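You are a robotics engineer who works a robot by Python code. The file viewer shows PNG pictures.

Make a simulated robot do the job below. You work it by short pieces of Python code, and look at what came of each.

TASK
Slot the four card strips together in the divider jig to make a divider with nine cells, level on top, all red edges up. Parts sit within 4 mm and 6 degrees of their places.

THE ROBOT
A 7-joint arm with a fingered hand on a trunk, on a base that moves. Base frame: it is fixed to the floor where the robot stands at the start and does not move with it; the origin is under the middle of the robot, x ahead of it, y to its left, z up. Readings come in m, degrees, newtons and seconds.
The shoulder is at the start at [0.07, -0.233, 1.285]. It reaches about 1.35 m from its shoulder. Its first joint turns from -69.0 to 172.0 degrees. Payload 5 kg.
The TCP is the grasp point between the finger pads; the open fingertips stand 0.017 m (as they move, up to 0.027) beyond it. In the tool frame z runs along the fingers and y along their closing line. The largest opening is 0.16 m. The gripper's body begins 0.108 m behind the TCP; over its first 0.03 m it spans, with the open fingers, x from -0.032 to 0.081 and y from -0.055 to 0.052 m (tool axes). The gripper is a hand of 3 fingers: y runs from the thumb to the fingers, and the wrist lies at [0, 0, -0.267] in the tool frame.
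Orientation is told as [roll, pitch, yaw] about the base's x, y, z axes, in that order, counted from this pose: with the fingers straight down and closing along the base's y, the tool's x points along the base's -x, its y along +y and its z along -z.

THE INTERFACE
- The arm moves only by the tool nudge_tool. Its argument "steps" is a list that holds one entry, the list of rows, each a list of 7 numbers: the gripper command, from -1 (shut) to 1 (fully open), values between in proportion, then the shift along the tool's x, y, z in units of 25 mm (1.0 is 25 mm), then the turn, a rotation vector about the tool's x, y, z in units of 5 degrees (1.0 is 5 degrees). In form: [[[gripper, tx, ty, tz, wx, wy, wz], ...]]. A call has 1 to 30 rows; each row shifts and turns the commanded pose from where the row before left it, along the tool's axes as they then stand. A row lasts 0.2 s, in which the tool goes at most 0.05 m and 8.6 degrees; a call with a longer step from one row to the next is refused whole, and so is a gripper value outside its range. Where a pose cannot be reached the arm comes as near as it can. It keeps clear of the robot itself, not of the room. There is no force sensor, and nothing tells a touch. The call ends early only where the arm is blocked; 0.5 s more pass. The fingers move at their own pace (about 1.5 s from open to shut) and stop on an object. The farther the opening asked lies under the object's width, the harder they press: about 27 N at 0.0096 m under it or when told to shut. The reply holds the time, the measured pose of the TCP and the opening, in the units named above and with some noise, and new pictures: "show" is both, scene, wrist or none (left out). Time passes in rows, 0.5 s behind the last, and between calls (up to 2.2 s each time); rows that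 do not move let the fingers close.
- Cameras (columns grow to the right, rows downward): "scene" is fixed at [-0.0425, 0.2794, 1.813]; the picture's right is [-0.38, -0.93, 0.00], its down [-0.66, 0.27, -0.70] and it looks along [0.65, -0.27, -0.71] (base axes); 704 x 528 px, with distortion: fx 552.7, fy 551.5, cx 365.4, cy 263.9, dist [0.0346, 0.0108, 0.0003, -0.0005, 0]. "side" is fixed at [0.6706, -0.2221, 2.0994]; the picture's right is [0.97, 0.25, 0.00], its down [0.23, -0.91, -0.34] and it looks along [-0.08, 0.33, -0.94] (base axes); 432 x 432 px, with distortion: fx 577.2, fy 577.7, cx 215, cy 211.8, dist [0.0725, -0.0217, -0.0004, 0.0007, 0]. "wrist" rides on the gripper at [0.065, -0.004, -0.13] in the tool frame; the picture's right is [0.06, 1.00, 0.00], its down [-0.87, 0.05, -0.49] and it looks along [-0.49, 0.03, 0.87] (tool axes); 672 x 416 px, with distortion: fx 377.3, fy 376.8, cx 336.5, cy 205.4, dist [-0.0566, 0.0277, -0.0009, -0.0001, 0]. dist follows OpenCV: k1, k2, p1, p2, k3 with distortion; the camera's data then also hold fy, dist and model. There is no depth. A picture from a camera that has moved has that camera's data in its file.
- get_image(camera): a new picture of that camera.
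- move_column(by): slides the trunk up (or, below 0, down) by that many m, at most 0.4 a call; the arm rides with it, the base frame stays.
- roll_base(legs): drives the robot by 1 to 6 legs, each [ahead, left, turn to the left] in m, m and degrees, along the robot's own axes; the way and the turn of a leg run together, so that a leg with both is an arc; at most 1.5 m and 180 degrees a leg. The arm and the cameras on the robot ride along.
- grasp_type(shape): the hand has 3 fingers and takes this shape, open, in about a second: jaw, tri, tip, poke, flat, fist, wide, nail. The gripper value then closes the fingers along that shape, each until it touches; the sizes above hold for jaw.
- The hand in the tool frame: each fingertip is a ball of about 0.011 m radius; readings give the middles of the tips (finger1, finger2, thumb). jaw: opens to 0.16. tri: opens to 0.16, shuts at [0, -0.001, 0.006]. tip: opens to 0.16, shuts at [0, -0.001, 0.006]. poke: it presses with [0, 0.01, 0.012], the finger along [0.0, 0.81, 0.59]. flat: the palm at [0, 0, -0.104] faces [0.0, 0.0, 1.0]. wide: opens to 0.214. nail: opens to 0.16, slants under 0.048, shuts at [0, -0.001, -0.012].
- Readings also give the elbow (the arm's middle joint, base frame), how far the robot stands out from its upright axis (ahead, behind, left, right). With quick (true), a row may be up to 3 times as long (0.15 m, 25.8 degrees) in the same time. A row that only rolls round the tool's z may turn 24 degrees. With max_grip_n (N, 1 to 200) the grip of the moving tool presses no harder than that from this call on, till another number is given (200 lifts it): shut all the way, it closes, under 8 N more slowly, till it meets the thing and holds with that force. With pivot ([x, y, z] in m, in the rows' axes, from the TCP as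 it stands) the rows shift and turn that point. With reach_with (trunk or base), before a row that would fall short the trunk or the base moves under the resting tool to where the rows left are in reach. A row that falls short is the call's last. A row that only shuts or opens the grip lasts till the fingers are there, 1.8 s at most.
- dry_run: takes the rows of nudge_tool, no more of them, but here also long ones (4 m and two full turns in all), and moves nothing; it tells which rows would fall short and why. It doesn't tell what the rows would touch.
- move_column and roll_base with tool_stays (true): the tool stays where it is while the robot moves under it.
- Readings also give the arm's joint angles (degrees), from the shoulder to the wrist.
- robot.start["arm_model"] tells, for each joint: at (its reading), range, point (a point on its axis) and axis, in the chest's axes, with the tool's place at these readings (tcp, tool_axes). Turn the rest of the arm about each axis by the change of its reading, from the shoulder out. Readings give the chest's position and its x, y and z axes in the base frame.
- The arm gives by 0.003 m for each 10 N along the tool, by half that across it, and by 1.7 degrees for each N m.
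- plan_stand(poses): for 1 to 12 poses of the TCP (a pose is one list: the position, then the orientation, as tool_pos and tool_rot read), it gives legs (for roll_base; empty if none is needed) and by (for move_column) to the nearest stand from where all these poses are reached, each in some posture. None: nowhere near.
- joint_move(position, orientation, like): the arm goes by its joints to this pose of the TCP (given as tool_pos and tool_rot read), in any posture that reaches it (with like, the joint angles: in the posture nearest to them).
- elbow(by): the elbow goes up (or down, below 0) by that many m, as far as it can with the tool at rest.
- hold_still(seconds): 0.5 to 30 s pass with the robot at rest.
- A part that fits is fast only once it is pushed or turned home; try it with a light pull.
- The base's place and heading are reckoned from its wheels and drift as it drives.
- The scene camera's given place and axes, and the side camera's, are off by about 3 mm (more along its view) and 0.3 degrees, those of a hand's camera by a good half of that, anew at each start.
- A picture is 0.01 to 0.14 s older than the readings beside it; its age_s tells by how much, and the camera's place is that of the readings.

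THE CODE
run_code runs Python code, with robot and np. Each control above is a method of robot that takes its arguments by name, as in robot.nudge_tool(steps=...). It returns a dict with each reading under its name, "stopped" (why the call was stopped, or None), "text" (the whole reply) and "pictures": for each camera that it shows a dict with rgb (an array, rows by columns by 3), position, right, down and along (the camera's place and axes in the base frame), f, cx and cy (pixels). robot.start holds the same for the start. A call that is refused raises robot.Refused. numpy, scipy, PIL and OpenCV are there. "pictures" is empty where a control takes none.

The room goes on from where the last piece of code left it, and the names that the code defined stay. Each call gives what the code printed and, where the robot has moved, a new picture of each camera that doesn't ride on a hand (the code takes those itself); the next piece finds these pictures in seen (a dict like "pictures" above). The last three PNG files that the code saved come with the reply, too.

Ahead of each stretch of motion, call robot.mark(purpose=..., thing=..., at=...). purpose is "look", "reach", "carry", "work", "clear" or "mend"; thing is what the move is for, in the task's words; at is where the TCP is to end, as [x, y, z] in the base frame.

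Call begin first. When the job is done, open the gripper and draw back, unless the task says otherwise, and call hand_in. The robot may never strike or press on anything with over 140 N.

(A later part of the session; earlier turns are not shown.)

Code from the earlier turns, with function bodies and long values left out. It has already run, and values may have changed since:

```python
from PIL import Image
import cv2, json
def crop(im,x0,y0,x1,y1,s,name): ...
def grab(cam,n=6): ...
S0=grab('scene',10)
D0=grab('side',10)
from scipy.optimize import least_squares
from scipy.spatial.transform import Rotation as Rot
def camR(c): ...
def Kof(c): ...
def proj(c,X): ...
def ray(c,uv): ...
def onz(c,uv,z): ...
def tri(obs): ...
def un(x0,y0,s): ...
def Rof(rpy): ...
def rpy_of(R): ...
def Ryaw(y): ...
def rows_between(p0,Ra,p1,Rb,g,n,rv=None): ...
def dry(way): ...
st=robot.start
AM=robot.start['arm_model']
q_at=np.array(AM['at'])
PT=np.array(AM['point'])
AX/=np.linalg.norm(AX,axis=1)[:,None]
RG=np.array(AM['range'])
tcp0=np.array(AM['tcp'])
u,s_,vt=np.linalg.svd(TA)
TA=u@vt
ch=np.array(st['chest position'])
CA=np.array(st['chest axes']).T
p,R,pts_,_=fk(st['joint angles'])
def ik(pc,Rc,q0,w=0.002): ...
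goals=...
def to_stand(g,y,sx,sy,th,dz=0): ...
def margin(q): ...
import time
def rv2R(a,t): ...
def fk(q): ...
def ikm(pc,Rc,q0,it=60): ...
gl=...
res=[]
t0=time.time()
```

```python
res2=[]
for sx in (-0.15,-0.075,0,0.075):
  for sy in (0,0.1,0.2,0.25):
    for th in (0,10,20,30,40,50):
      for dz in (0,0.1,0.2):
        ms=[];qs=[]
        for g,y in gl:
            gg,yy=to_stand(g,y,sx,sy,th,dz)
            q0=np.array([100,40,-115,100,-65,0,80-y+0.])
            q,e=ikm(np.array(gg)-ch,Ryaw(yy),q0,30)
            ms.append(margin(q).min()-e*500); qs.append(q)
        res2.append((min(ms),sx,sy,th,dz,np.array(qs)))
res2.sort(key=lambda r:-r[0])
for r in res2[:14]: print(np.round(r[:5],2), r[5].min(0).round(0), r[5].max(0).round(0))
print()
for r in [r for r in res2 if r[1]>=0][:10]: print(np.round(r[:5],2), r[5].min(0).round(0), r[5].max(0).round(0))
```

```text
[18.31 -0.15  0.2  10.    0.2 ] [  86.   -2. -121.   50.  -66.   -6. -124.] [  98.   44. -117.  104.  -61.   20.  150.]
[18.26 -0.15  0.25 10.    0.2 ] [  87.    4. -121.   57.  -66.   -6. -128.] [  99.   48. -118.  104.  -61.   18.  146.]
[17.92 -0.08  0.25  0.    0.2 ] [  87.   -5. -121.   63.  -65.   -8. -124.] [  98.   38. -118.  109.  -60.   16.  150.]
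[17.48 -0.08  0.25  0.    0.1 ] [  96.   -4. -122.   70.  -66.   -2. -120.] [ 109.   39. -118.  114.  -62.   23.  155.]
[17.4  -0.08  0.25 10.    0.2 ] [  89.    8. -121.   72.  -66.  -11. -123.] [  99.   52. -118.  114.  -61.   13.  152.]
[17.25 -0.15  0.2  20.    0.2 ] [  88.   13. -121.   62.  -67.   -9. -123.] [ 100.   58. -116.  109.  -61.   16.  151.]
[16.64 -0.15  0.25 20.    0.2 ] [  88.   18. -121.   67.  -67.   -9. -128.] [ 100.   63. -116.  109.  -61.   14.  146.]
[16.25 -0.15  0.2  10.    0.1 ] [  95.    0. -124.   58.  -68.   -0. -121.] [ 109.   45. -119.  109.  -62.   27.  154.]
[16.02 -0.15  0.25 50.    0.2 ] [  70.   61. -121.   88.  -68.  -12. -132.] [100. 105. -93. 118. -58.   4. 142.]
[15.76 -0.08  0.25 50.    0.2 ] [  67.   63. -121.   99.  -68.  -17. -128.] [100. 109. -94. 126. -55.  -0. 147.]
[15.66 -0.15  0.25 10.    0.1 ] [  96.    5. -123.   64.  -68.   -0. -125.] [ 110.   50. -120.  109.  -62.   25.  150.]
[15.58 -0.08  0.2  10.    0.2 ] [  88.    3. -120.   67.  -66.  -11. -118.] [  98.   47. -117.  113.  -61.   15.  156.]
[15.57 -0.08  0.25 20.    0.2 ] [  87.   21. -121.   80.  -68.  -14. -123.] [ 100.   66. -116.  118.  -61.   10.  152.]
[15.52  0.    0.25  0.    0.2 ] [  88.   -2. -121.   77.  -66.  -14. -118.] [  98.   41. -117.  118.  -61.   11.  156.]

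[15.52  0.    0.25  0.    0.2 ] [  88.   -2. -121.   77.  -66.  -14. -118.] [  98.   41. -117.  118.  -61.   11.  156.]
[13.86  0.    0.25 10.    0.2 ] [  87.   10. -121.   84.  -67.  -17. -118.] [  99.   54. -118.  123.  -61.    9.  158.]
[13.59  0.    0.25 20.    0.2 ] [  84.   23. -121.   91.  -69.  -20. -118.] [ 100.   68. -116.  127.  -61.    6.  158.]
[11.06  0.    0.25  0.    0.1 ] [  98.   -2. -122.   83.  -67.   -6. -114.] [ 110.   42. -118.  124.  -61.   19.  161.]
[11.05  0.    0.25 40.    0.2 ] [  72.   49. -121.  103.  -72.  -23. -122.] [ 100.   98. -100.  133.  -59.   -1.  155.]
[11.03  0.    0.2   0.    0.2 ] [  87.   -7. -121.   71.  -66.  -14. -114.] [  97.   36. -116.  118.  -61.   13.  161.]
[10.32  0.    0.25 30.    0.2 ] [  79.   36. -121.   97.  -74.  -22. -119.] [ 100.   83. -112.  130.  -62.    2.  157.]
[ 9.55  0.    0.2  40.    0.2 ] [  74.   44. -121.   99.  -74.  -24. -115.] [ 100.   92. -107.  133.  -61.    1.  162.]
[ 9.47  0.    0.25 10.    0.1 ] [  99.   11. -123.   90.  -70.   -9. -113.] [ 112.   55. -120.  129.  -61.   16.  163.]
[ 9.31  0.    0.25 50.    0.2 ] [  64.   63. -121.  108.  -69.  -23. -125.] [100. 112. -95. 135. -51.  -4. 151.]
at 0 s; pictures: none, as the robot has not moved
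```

```python
for stand in [(0,0.28,0,0.1),(0,0.28,0,0.15),(0,0.28,0,0.2),(-0.03,0.28,8,0.15),(-0.03,0.28,8,0.2),(-0.04,0.3,8,0.1)]:
    ms=[];qs=[]
    for g,y in gl:
        gg,yy=to_stand(g,y,*stand)
        q,e=ikm(np.array(gg)-ch,Ryaw(yy),np.array([100,40,-115,100,-65,0,80-y+0.]),50)
        ms.append(margin(q).min()-e*500); qs.append(q)
    qs=np.array(qs); print(stand,np.round(min(ms),1),qs.min(0).round(0),qs.max(0).round(0))
stand=(-0.03,0.28,8,0.15)
for g,y in [([0.63,-0.08,1.03],98),([0.63,-0.08,1.1],98),([0.63,-0.2,1.15],60)]:
    gg,yy=to_stand(g,y,*stand)
    q1,e=ikm(np.array(gg)-ch,Ryaw(yy),np.array([100,40,-115,100,-65,0,0.]),80); print(gg,q1.round(0),e)
    q0=np.array(st['joint angles'])
    for t in np.linspace(0,1,7):
        p,R,pp,_=fk(q0+(q1-q0)*t); print('   ',(p+ch+[0,0,stand[3]]).round(2),rpy_of(R).round(0),(pp[3]+ch+[0,0,stand[3]]).round(2))
```

```text
(0, 0.28, 0, 0.1) 14.3 [  99.    1. -122.   85.  -67.   -6. -117.] [ 110.   45. -119.  124.  -61.   18.  158.]
(0, 0.28, 0, 0.15) 16.4 [  94.    1. -121.   83.  -66.  -10. -119.] [ 105.   45. -118.  122.  -61.   14.  156.]
(0, 0.28, 0, 0.2) 18.2 [  89.    1. -121.   79.  -66.  -14. -121.] [  99.   44. -118.  118.  -61.   11.  154.]
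(-0.03, 0.28, 8, 0.15) 15.7 [  94.   10. -122.   84.  -68.  -10. -121.] [ 105.   54. -119.  122.  -61.   13.  154.]
(-0.03, 0.28, 8, 0.2) 17.5 [  89.   10. -121.   81.  -66.  -14. -123.] [ 100.   54. -118.  119.  -61.   10.  152.]
(-0.04, 0.3, 8, 0.1) 14.2 [  99.   12. -124.   87.  -70.   -6. -122.] [ 112.   57. -120.  123.  -61.   17.  153.]
[np.float64(0.6034746090238129), np.float64(-0.44835075138060854), np.float64(0.88)] [ 112.   66. -125.  119.  -73.    1.  -39.] 2.025773337698069e-05
    [ 0.68 -0.64  1.34] [-1. -0.  0.] [ 0.24 -0.65  1.77]
    [ 0.55 -0.76  1.29] [ 2. -3. -1.] [ 0.1  -0.72  1.71]
    [ 0.48 -0.77  1.17] [ 9. -5.  5.] [ 0.04 -0.77  1.6 ]
    [ 0.49 -0.68  1.06] [14. -8. 19.] [ 0.05 -0.79  1.49]
    [ 0.53 -0.56  1.  ] [ 14. -12.  40.] [ 0.13 -0.79  1.42]
    [ 0.57 -0.47  0.99] [  7. -11.  66.] [ 0.23 -0.77  1.43]
    [ 0.6  -0.45  1.03] [-0. -0. 90.] [ 0.31 -0.73  1.52]
[np.float64(0.6034746090238129), np.float64(-0.44835075138060854), np.float64(0.9500000000000001)] [ 122.   66. -129.  121.  -76.    7.  -38.] 2.589637171340406e-05
    [ 0.68 -0.64  1.34] [-1. -0.  0.] [ 0.24 -0.65  1.77]
    [ 0.55 -0.76  1.3 ] [ 3. -4. -2.] [ 0.1  -0.72  1.71]
    [ 0.48 -0.75  1.18] [11. -6.  4.] [ 0.03 -0.77  1.6 ]
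    [ 0.5  -0.66  1.08] [ 17. -10.  19.] [ 0.05 -0.79  1.49]
    [ 0.54 -0.54  1.04] [ 16. -15.  41.] [ 0.13 -0.79  1.43]
    [ 0.58 -0.45  1.05] [  8. -13.  68.] [ 0.24 -0.77  1.45]
    [ 0.6  -0.45  1.1 ] [-0. -0. 90.] [ 0.3  -0.73  1.56]
[np.float64(0.5867738369086051), np.float64(-0.567182919629597), np.float64(0.9999999999999999)] [ 134.   75. -134.  115.  -85.    9.  -16.] 6.401807141492834e-05
    [ 0.68 -0.64  1.34] [-1. -0.  0.] [ 0.24 -0.65  1.77]
    [ 0.54 -0.77  1.32] [ 2. -4. -8.] [ 0.09 -0.72  1.73]
    [ 0.46 -0.79  1.23] [ 9. -5. -8.] [ 0.   -0.76  1.62]
    [ 0.46 -0.73  1.13] [16. -6.  1.] [ 0.   -0.79  1.51]
    [ 0.51 -0.63  1.08] [18. -8. 17.] [ 0.07 -0.8   1.44]
    [ 0.56 -0.57  1.09] [11. -7. 36.] [ 0.16 -0.79  1.46]
    [ 0.59 -0.57  1.15] [-0. -0. 52.] [ 0.21 -0.77  1.54]
at 0 s; pictures: none, as the robot has not moved
```

```python
robot.mark(purpose="reach",thing="long card strip",at=[0.66,-0.36,1.34])
r=robot.roll_base(legs=[[-0.02,0.28,0]]); print(r['text'])
r=robot.move_column(by=0.17); print(r['text']); st=r
```

```text
t: 2.0
tool_pos: [0.66, -0.3657, 1.1713]
tool_rot: [0.3, 0.2, 0.1]
width: 0.1601
shape: jaw
fingertips: [[0.0157, 0.0901, 0.0064], [-0.0154, 0.0901, 0.0067], [-0.0008, -0.0925, 0.0051]]
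joint angles: [-22.2, 130.4, 13.2, 95.9, -70.9, 35.0, 24.9]
elbow: [0.2241, -0.3779, 1.6133]
trunk travel left (down, up): [-0.675, 0.265]
robot x, y, heading: [-0.0198, 0.2755, 0.1]
stands out: [0.738, 0.28, 0.28, 0.761]
chest position: [-0.0173, 0.2689, 1.2852]
chest axes: [[1.0, 0.0018, -0.0035], [-0.0018, 1.0, 0.007], [0.0035, -0.007, 1.0]]
t: 4.7
tool_pos: [0.6598, -0.3652, 1.3423]
tool_rot: [0.1, 0.0, 0.0]
width: 0.1601
shape: jaw
fingertips: [[0.0157, 0.0901, 0.0064], [-0.0154, 0.0901, 0.0067], [-0.0008, -0.0925, 0.0051]]
joint angles: [-22.1, 130.5, 13.4, 96.1, -71.1, 35.0, 25.0]
elbow: [0.2218, -0.3822, 1.781]
trunk travel left (down, up): [-0.845, 0.095]
robot x, y, heading: [-0.0243, 0.2767, 0.0]
stands out: [0.739, 0.28, 0.28, 0.759]
chest position: [-0.017, 0.2697, 1.4523]
chest axes: [[1.0, 0.0016, -0.0034], [-0.0016, 1.0, 0.0059], [0.0034, -0.0058, 1.0]]
at 5 s; pictures: scene, side
```

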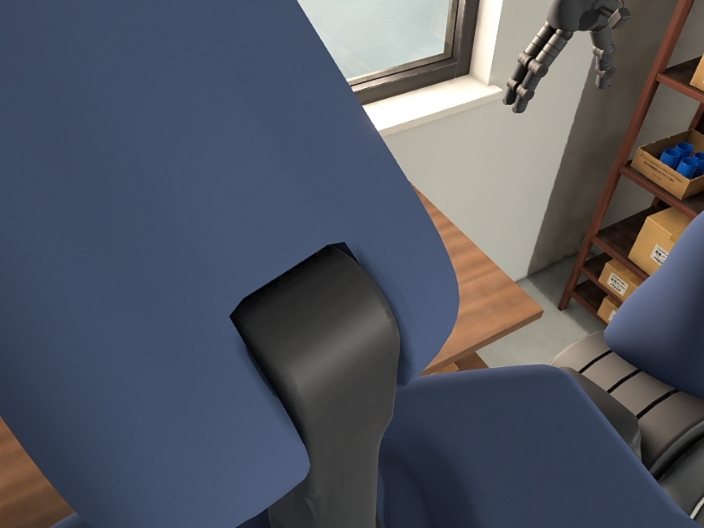

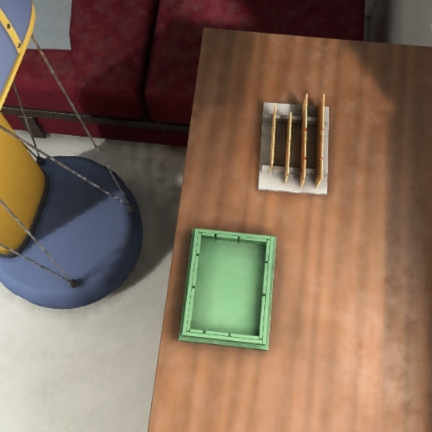

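```python
ch=np.array(st['chest position'])
g=np.array([0.635,-0.035,1.04])
q1,e=ikm(g-ch,Ryaw(98),np.array([100,40,-115,100,-65,0,0.]),80); print(q1.round(1),e)
q0=np.array(st['joint angles'])
for t in np.linspace(0,1,7):
    p,R,pp,_=fk(q0+(q1-q0)*t); print('   ',(p+ch).round(2),rpy_of(R).round(0),(pp[3]+ch).round(2))
robot.mark(purpose="reach",thing="long card strip",at=g.tolist())
try:
    r=robot.joint_move(position=g.tolist(),orientation=[0,0,98],like=[float(a) for a in q1]); print(r['text']); st=r
    W1=grab('wrist',6); Image.fromarray(cv2.resize(W1['rgb'],None,fx=2,fy=2,interpolation=cv2.INTER_CUBIC)).save('a.png')
except robot.Refused as ex: print('refused',ex)
```

```text
[ 108.8   50.  -123.8  117.1  -67.4    2.5  -34. ] 1.1173670950803556e-05
    [ 0.66 -0.36  1.35] [-1. -0.  0.] [ 0.22 -0.38  1.79]
    [ 0.54 -0.47  1.28] [ 5. -4. -2.] [ 0.09 -0.46  1.71]
    [ 0.49 -0.45  1.14] [14. -6.  4.] [ 0.04 -0.51  1.57]
    [ 0.52 -0.32  1.03] [ 21. -11.  20.] [ 0.08 -0.52  1.45]
    [ 0.57 -0.16  0.99] [ 19. -17.  44.] [ 0.2 -0.5  1.4]
    [ 0.6  -0.05  1.  ] [  9. -15.  73.] [ 0.33 -0.44  1.44]
    [ 0.64 -0.03  1.04] [-0. -0. 98.] [ 0.42 -0.37  1.56]
t: 16.0
tool_pos: [0.6347, -0.0358, 1.0405]
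tool_rot: [0.1, -0.3, 97.7]
width: 0.1601
shape: jaw
fingertips: [[0.0157, 0.0901, 0.0064], [-0.0154, 0.0901, 0.0067], [-0.0008, -0.0925, 0.0051]]
joint angles: [107.2, 50.9, -120.4, 117.7, -70.0, 1.7, -33.4]
elbow: [0.4181, -0.3679, 1.5486]
trunk travel left (down, up): [-0.845, 0.095]
robot x, y, heading: [-0.0243, 0.2767, 0.0]
stands out: [0.764, 0.28, 0.28, 0.751]
chest position: [-0.0174, 0.2711, 1.4529]
chest axes: [[1.0, 0.0016, -0.0041], [-0.0016, 1.0, 0.0046], [0.0041, -0.0046, 1.0]]
at 16 s; pictures: scene, side, a.png
```

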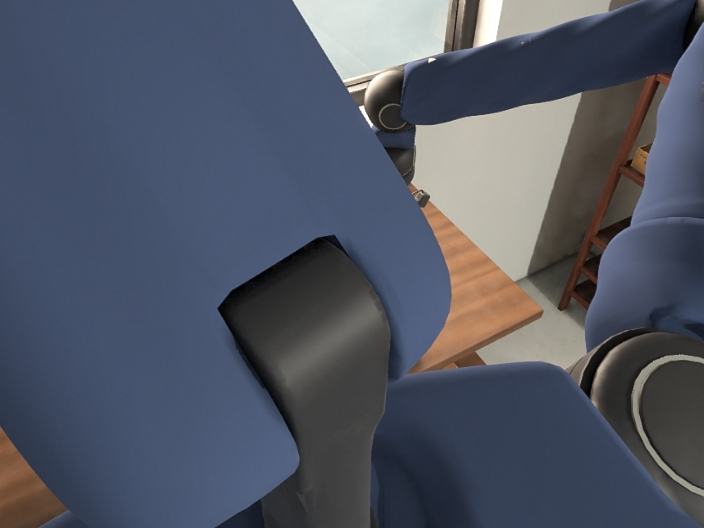

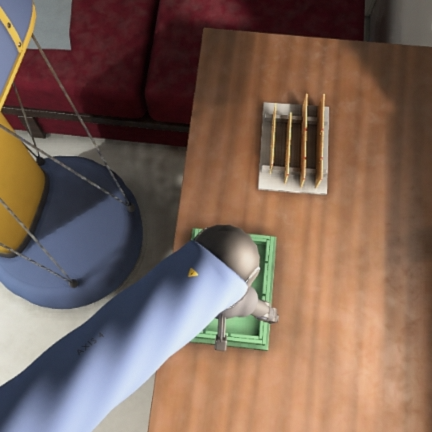

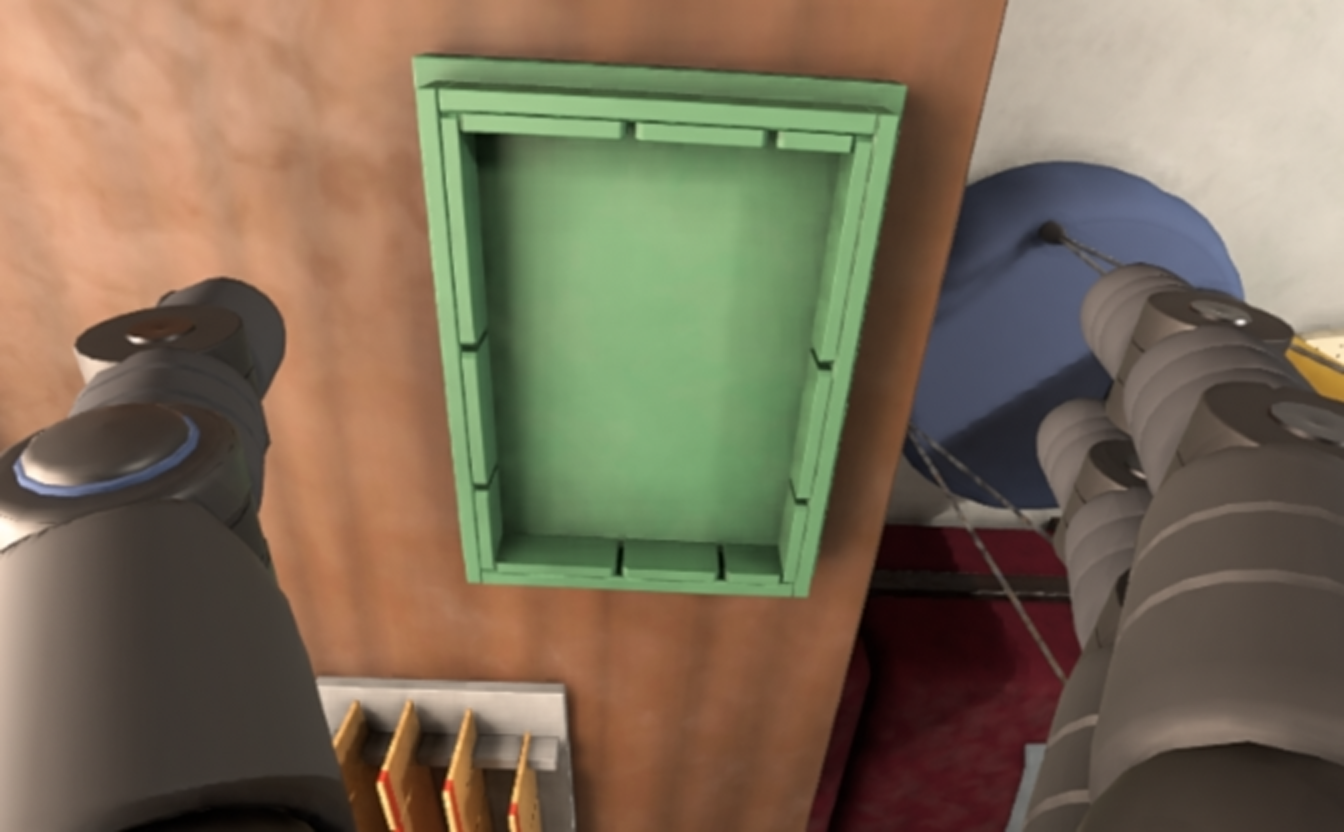

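```python
print({k:v for k,v in W1.items() if k not in('rgb','f32')})
crop(W1['rgb'],200,20,460,110,5,'a.png')
crop(W1['rgb'],215,160,435,305,6,'b.png')
crop(W1['rgb'],150,330,300,416,8,'c.png')
for i in range(4):
    r=robot.get_image(camera='wrist'); p=r['pictures']['wrist']; print(p['position'],p['right'],p['along'], np.abs(p['rgb']-W1['f32']).mean(), [k for k in r.keys()])
```

```text
{'position': array([ 0.6475, -0.1004,  1.1714]), 'right': array([-0.9806, -0.1961,  0.0009]), 'down': array([-0.1698,  0.8514,  0.4963]), 'along': array([-0.0982,  0.4865, -0.8682]), 'f': 377.3, 'cx': 336.5, 'cy': 205.4, 'fy': 376.8, 'dist': array([-0.0566,  0.0277, -0.0009, -0.0001,  0.    ]), 'model': 'radial', 'age_s': 0.129}
[ 0.6475 -0.1004  1.1714] [-0.9806 -0.1961  0.0009] [-0.0982  0.4865 -0.8682] 2.911379 ['stopped', 'text', 'taken', 'pictures']
[ 0.6475 -0.1004  1.1714] [-0.9806 -0.1961  0.0009] [-0.0982  0.4865 -0.8682] 7.9354763 ['stopped', 'text', 'taken', 'pictures']
[ 0.6475 -0.1004  1.1714] [-0.9806 -0.1961  0.0009] [-0.0982  0.4865 -0.8682] 1.765887 ['stopped', 'text', 'taken', 'pictures']
[ 0.6475 -0.1004  1.1714] [-0.9806 -0.1961  0.0009] [-0.0982  0.4865 -0.8682] 1.7251477 ['stopped', 'text', 'taken', 'pictures']
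at 16 s; pictures: a.png, b.png, c.png
```

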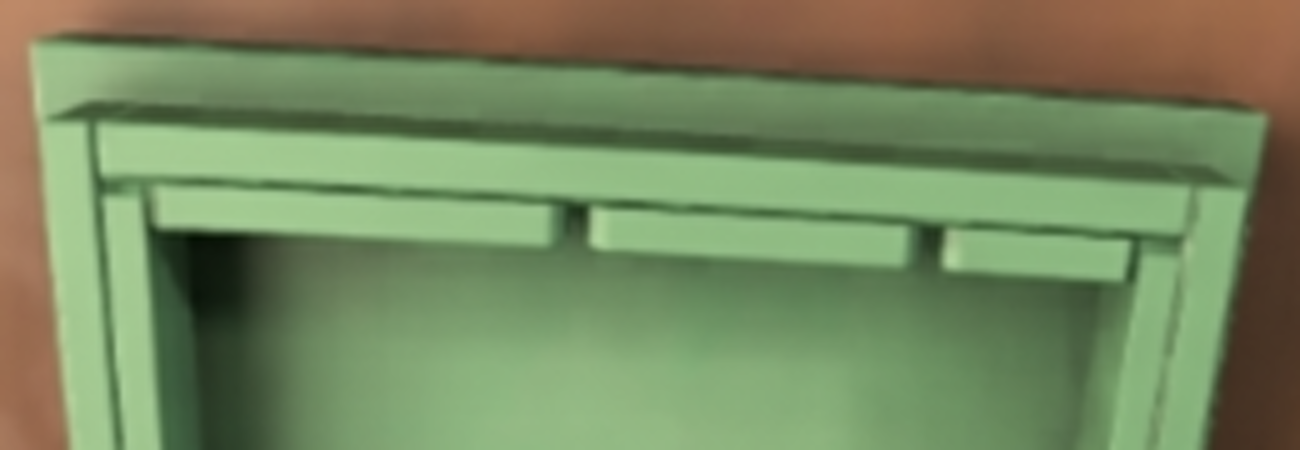

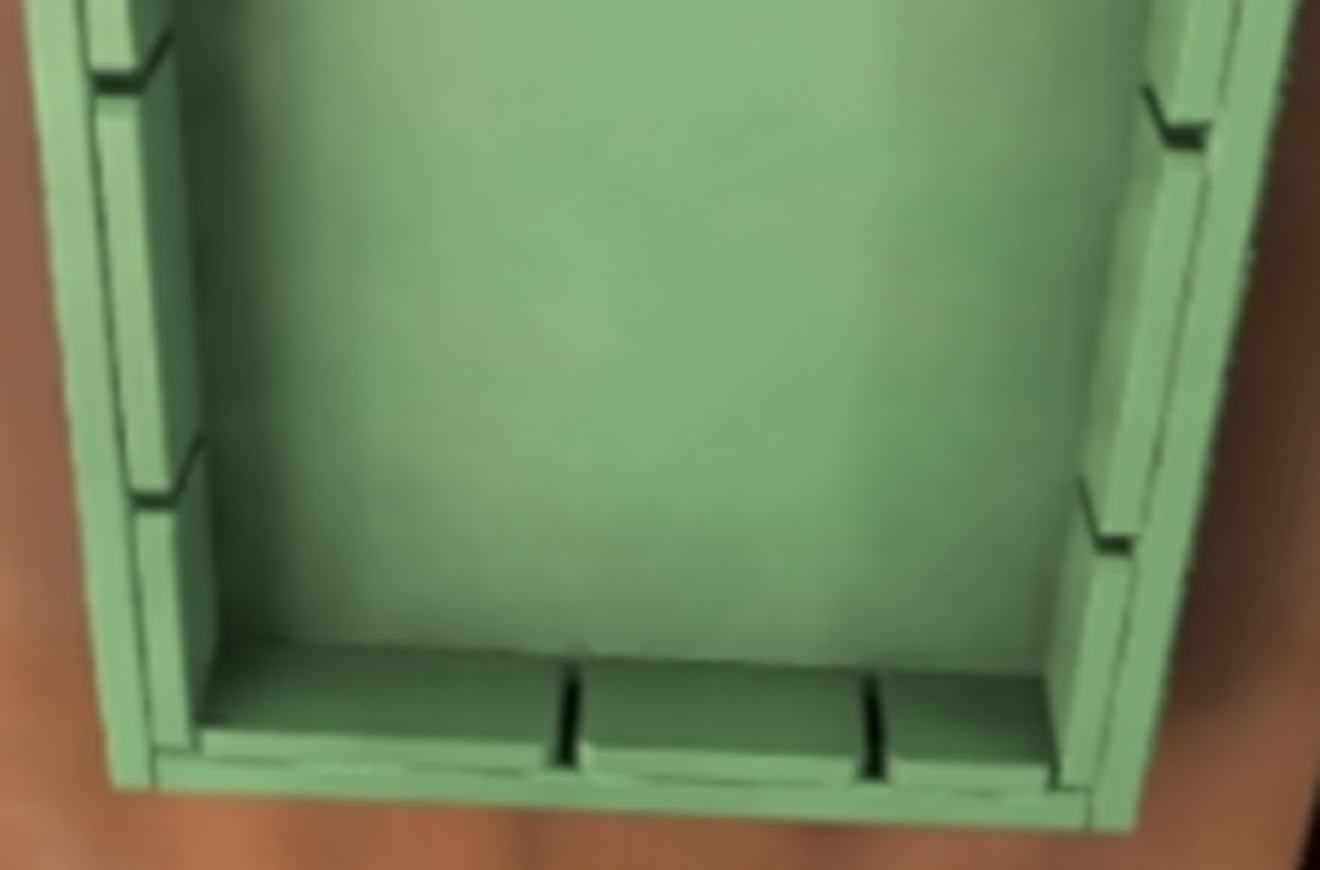

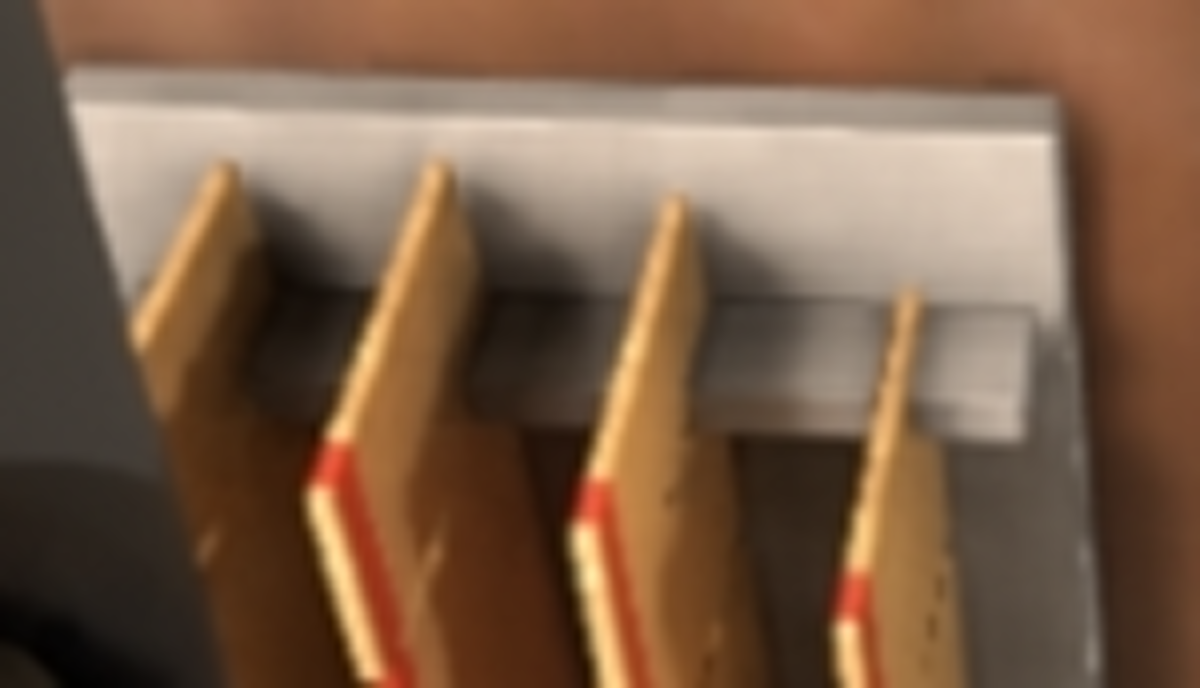

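```python
CMD={'p':np.array([0.635,-0.035,1.04]),'R':Ryaw(98),'yaw':98.,'g':1.0}
LOG=[]
def gval(w): return float(np.clip(w/0.08-1,-1,1))
def send(poses,gs,dry=False,**kw):
    p,R=CMD['p'].copy(),CMD['R'].copy(); rows=[]
    for (q,Q),g in zip(poses,gs):
        rows.append([float(g)]+[float(a) for a in R.T@(q-p)/0.025]+[float(a) for a in np.degrees(Rot.from_matrix(R.T@Q).as_rotvec())/5]); p,R=np.array(q,float),Q
    if dry: return robot.dry_run(steps=[rows])
    r=robot.nudge_tool(steps=[rows],**kw)
    global st; st=r
    CMD.update(p=p,R=R,g=gs[-1])
    dp=np.array(r['tool_pos'])-p; dr_=np.degrees(Rot.from_matrix(Rof(r['tool_rot'])@R.T).as_rotvec())
    LOG.append((p.copy(),R.copy(),r['tool_pos'],r['tool_rot'],r['joint angles']))
    print('t',r['t'],'stopped',r['stopped'],'pos',r['tool_pos'],'rot',r['tool_rot'],'w',r['width'],'| err mm',(dp*1e3).round(1),'deg',dr_.round(2)); print('  q',r['joint angles'],'tips',r['fingertips'])
    ex=[k for k in r if k not in robot.start and k!='pictures']
    if ex: print({k:r[k] for k in ex})
    return r
def ease(n):
    t=np.arange(1,n+1)/n; return 0.5*t+0.5*(3*t*t-2*t**3)
def line(p1,R1=None,n=None,g=None,v=0.04,p0=None,Ra=None,g0=None):
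    p0=CMD['p'] if p0 is None else np.array(p0); Ra=CMD['R'] if Ra is None else Ra; g0=CMD['g'] if g0 is None else g0
    R1=Ra if R1 is None else R1; g=g0 if g is None else g; p1=np.array(p1,float)
    rv=Rot.from_matrix(Ra.T@R1).as_rotvec()
    if n is None: n=int(max(1,np.ceil(np.linalg.norm(p1-p0)*1.25/v),np.ceil(np.degrees(np.linalg.norm(rv))*1.25/8)))
    return [(p0+(p1-p0)*t,Ra@Rot.from_rotvec(rv*t).as_matrix()) for t in ease(n)],[g]*n
def shot(n=5):
    c=grab('wrist',n); c['cmd_p']=CMD['p'].copy(); c['cmd_R']=CMD['R'].copy(); c['tp']=np.array(st['tool_pos']); c['tR']=Rof(st['tool_rot']); return c
def show(c,name,s=2): Image.fromarray(cv2.resize(c['rgb'],None,fx=s,fy=s,interpolation=cv2.INTER_CUBIC)).save(name)
W1.update(cmd_p=CMD['p'].copy(),cmd_R=CMD['R'].copy(),tp=np.array(st['tool_pos']),tR=Rof(st['tool_rot']))
# dry run of the whole first cycle
_st=st
r=dry([([0.755,0.43,1.0],100,3),([0.755,0.43,0.905],100,1),([0.755,0.43,1.0],100,1),([0.64,0.05,1.0],-82,8),([0.64,0.05,0.91],-82,1),([0.59,0.045,0.91],-82,1)]); print(r['text'])
robot.mark(purpose="reach",thing="long card strip",at=[0.675,0.14,1.02])
r=send(*line([0.675,0.14,1.02],Ryaw(99),g=gval(0.10)))
W2=shot(); show(W2,'a.png')
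```

```text
every row is in reach
fingertips at the last pose, as now bent (base frame): [[0.677, 0.073, 0.903], [0.681, 0.044, 0.903], [0.499, 0.032, 0.904]]
t 17.7 stopped None pos [0.676, 0.1397, 1.0181] rot [0.2, 0.2, 98.6] w 0.0996 | err mm [ 1.  -0.3 -1.9] deg [-0.23  0.17 -0.4 ]
  q [102.2, 32.4, -116.4, 111.1, -68.3, 2.5, -21.7] tips [[0.0147, 0.0576, 0.0064], [-0.0155, 0.0589, 0.0063], [0.0001, -0.0627, 0.0052]]
{"joints allow a turn about the tool's z of": [190.0, -150.0]}
at 18 s; pictures: scene, side, a.png
```

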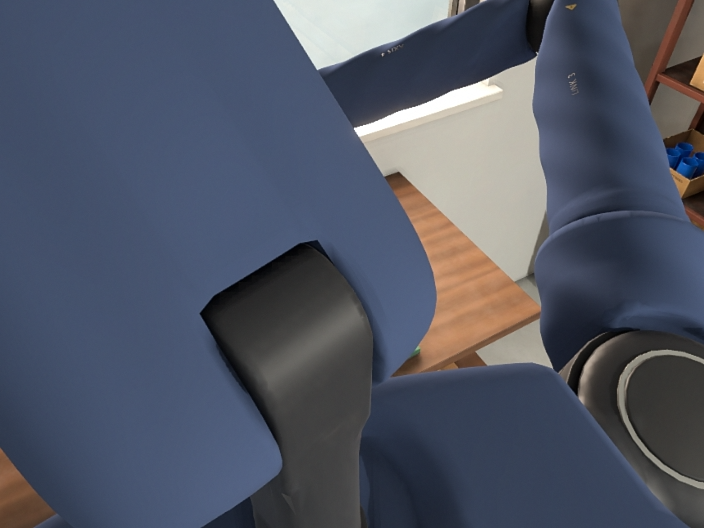

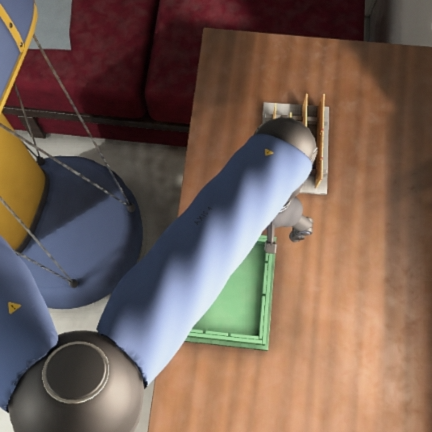

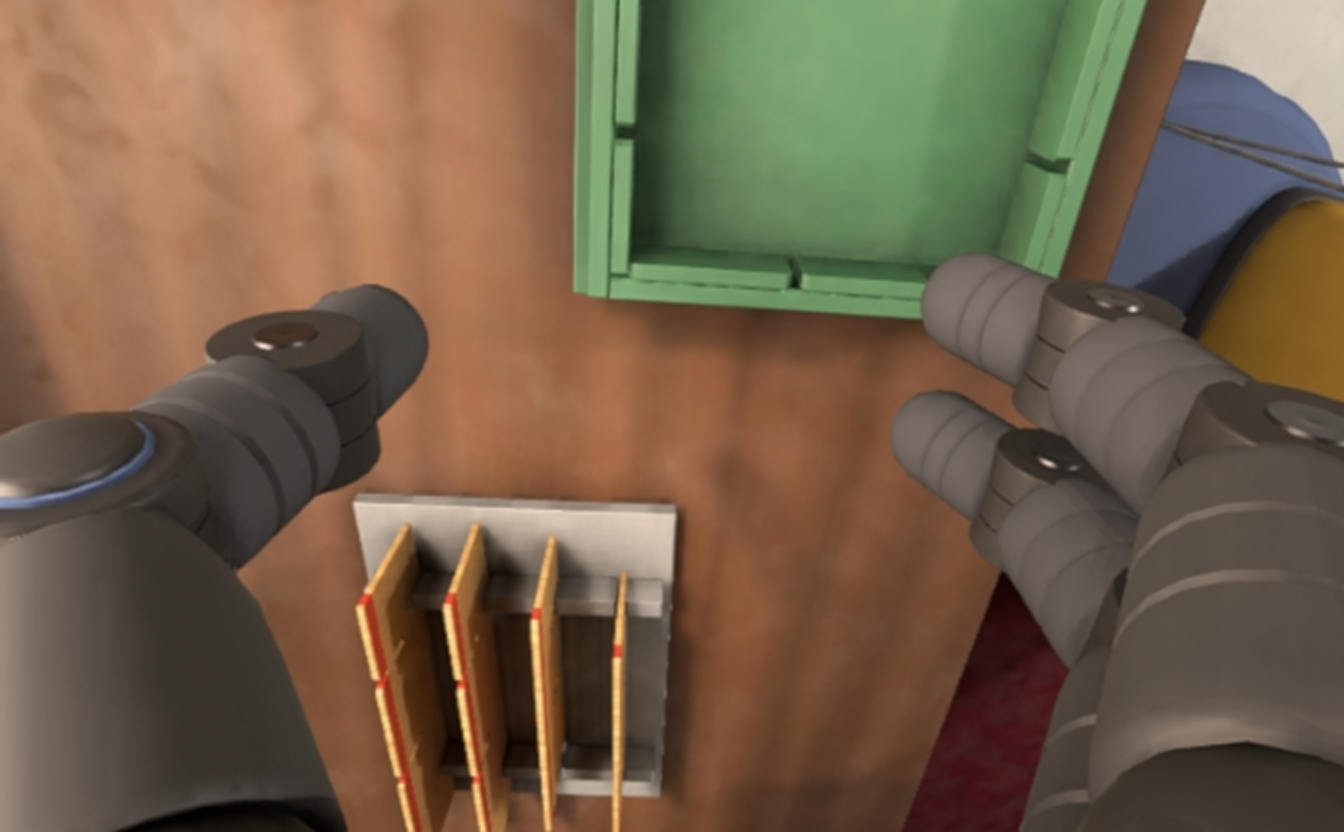

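```python
robot.mark(purpose="reach",thing="long card strip",at=[0.762,0.372,1.0])
r=send(*line([0.762,0.372,1.0],Ryaw(99.6),g=gval(0.07)))
W3=shot(); show(W3,'a.png')
crop(W2['rgb'],165,235,355,416,6,'b.png')
```

```text
t 19.8 stopped None pos [0.7596, 0.3734, 0.9996] rot [0.1, -0.1, 99.7] w 0.0695 | err mm [-2.4  1.4 -0.4] deg [0.08 0.12 0.1 ]
  q [97.0, 8.1, -112.3, 86.8, -69.0, 7.9, -20.7] tips [[0.0154, 0.045, 0.0081], [-0.0157, 0.045, 0.0071], [-0.0004, -0.0469, 0.0048]]
{"joints allow a turn about the tool's z of": [200.0, -170.0]}
at 20 s; pictures: scene, side, a.png, b.png
```

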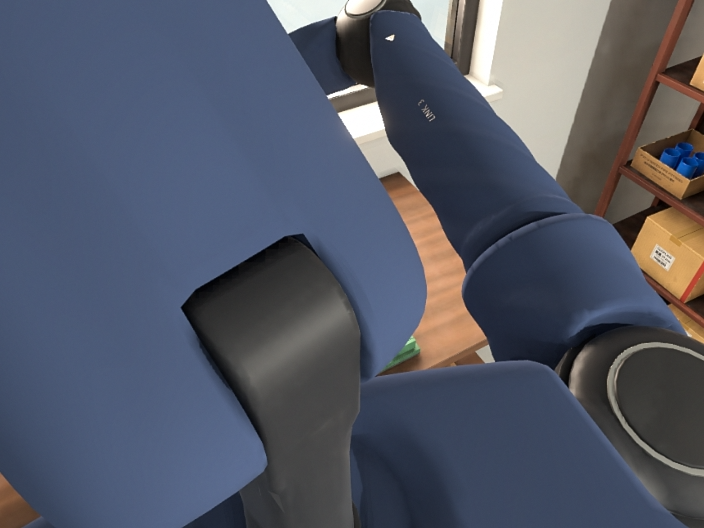

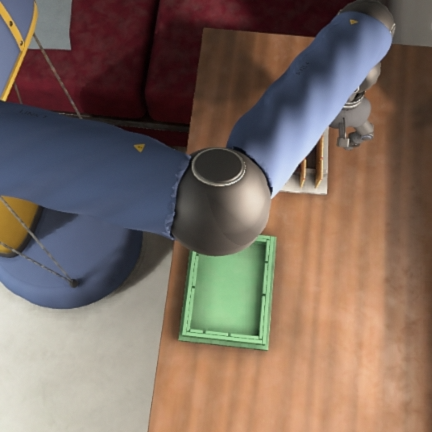

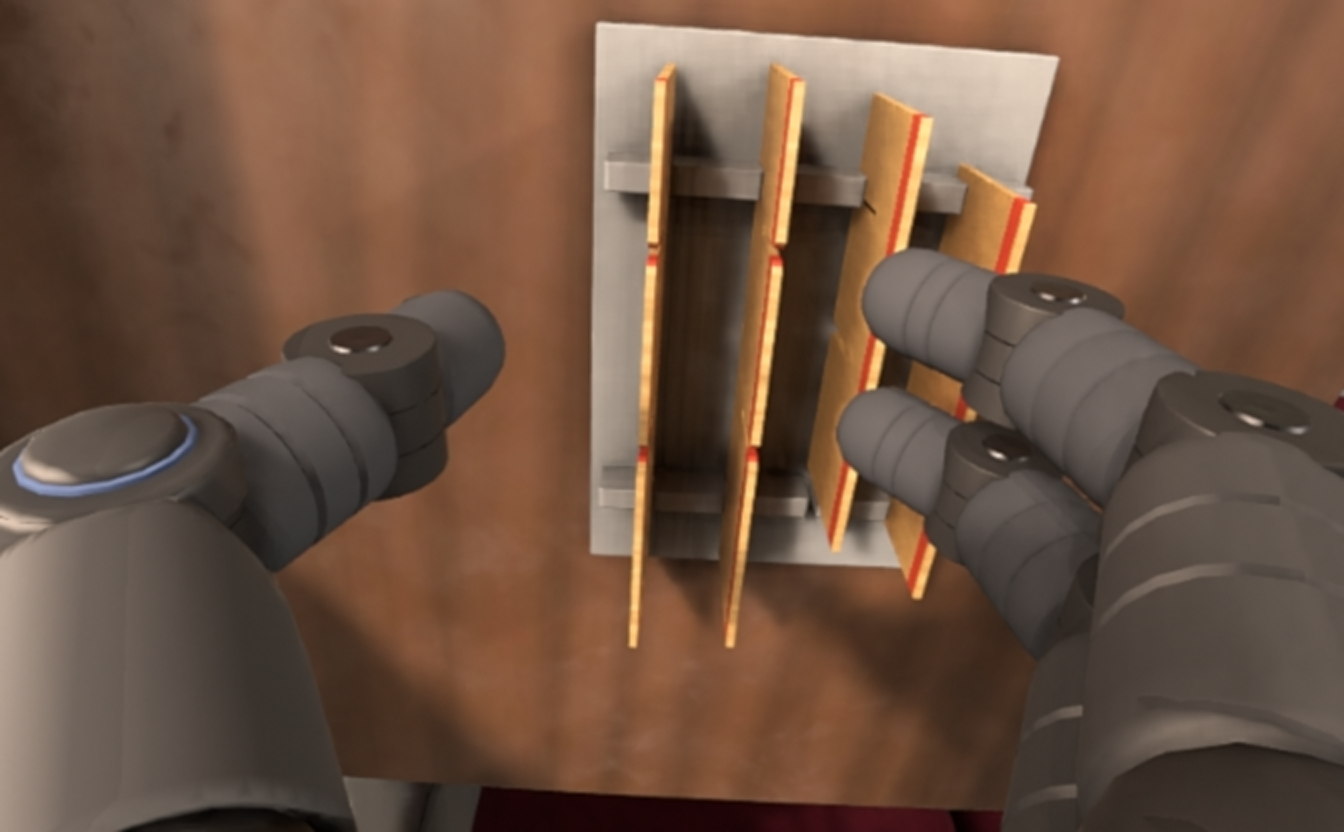

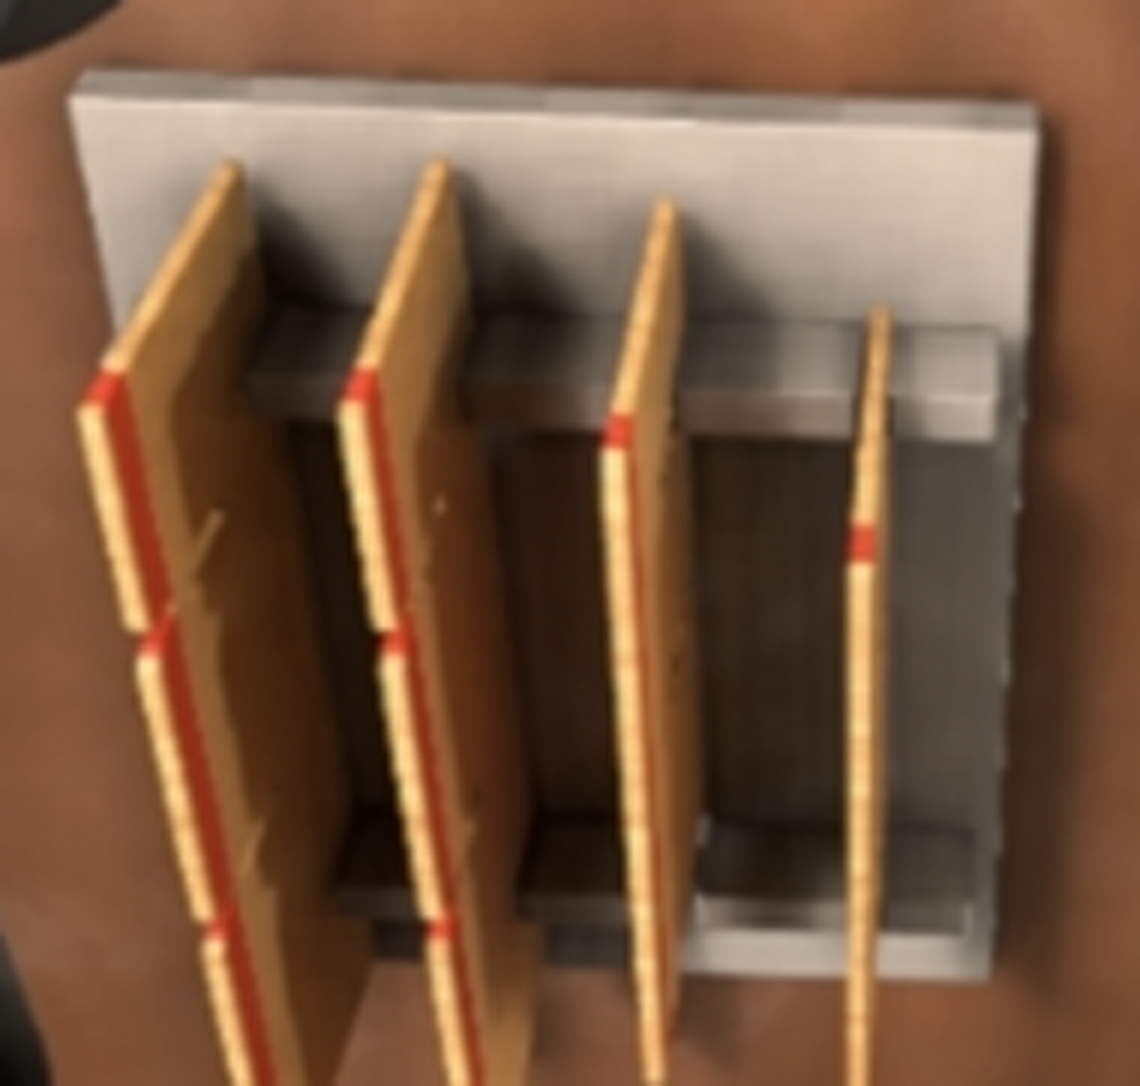

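```python
crop(W3['rgb'],290,0,540,140,5.6,'a.png')
crop(W3['rgb'],285,200,485,335,7,'b.png')
crop(W2['rgb'],280,45,550,170,5,'c.png')
```

```text
at 20 s; pictures: a.png, b.png, c.png
```

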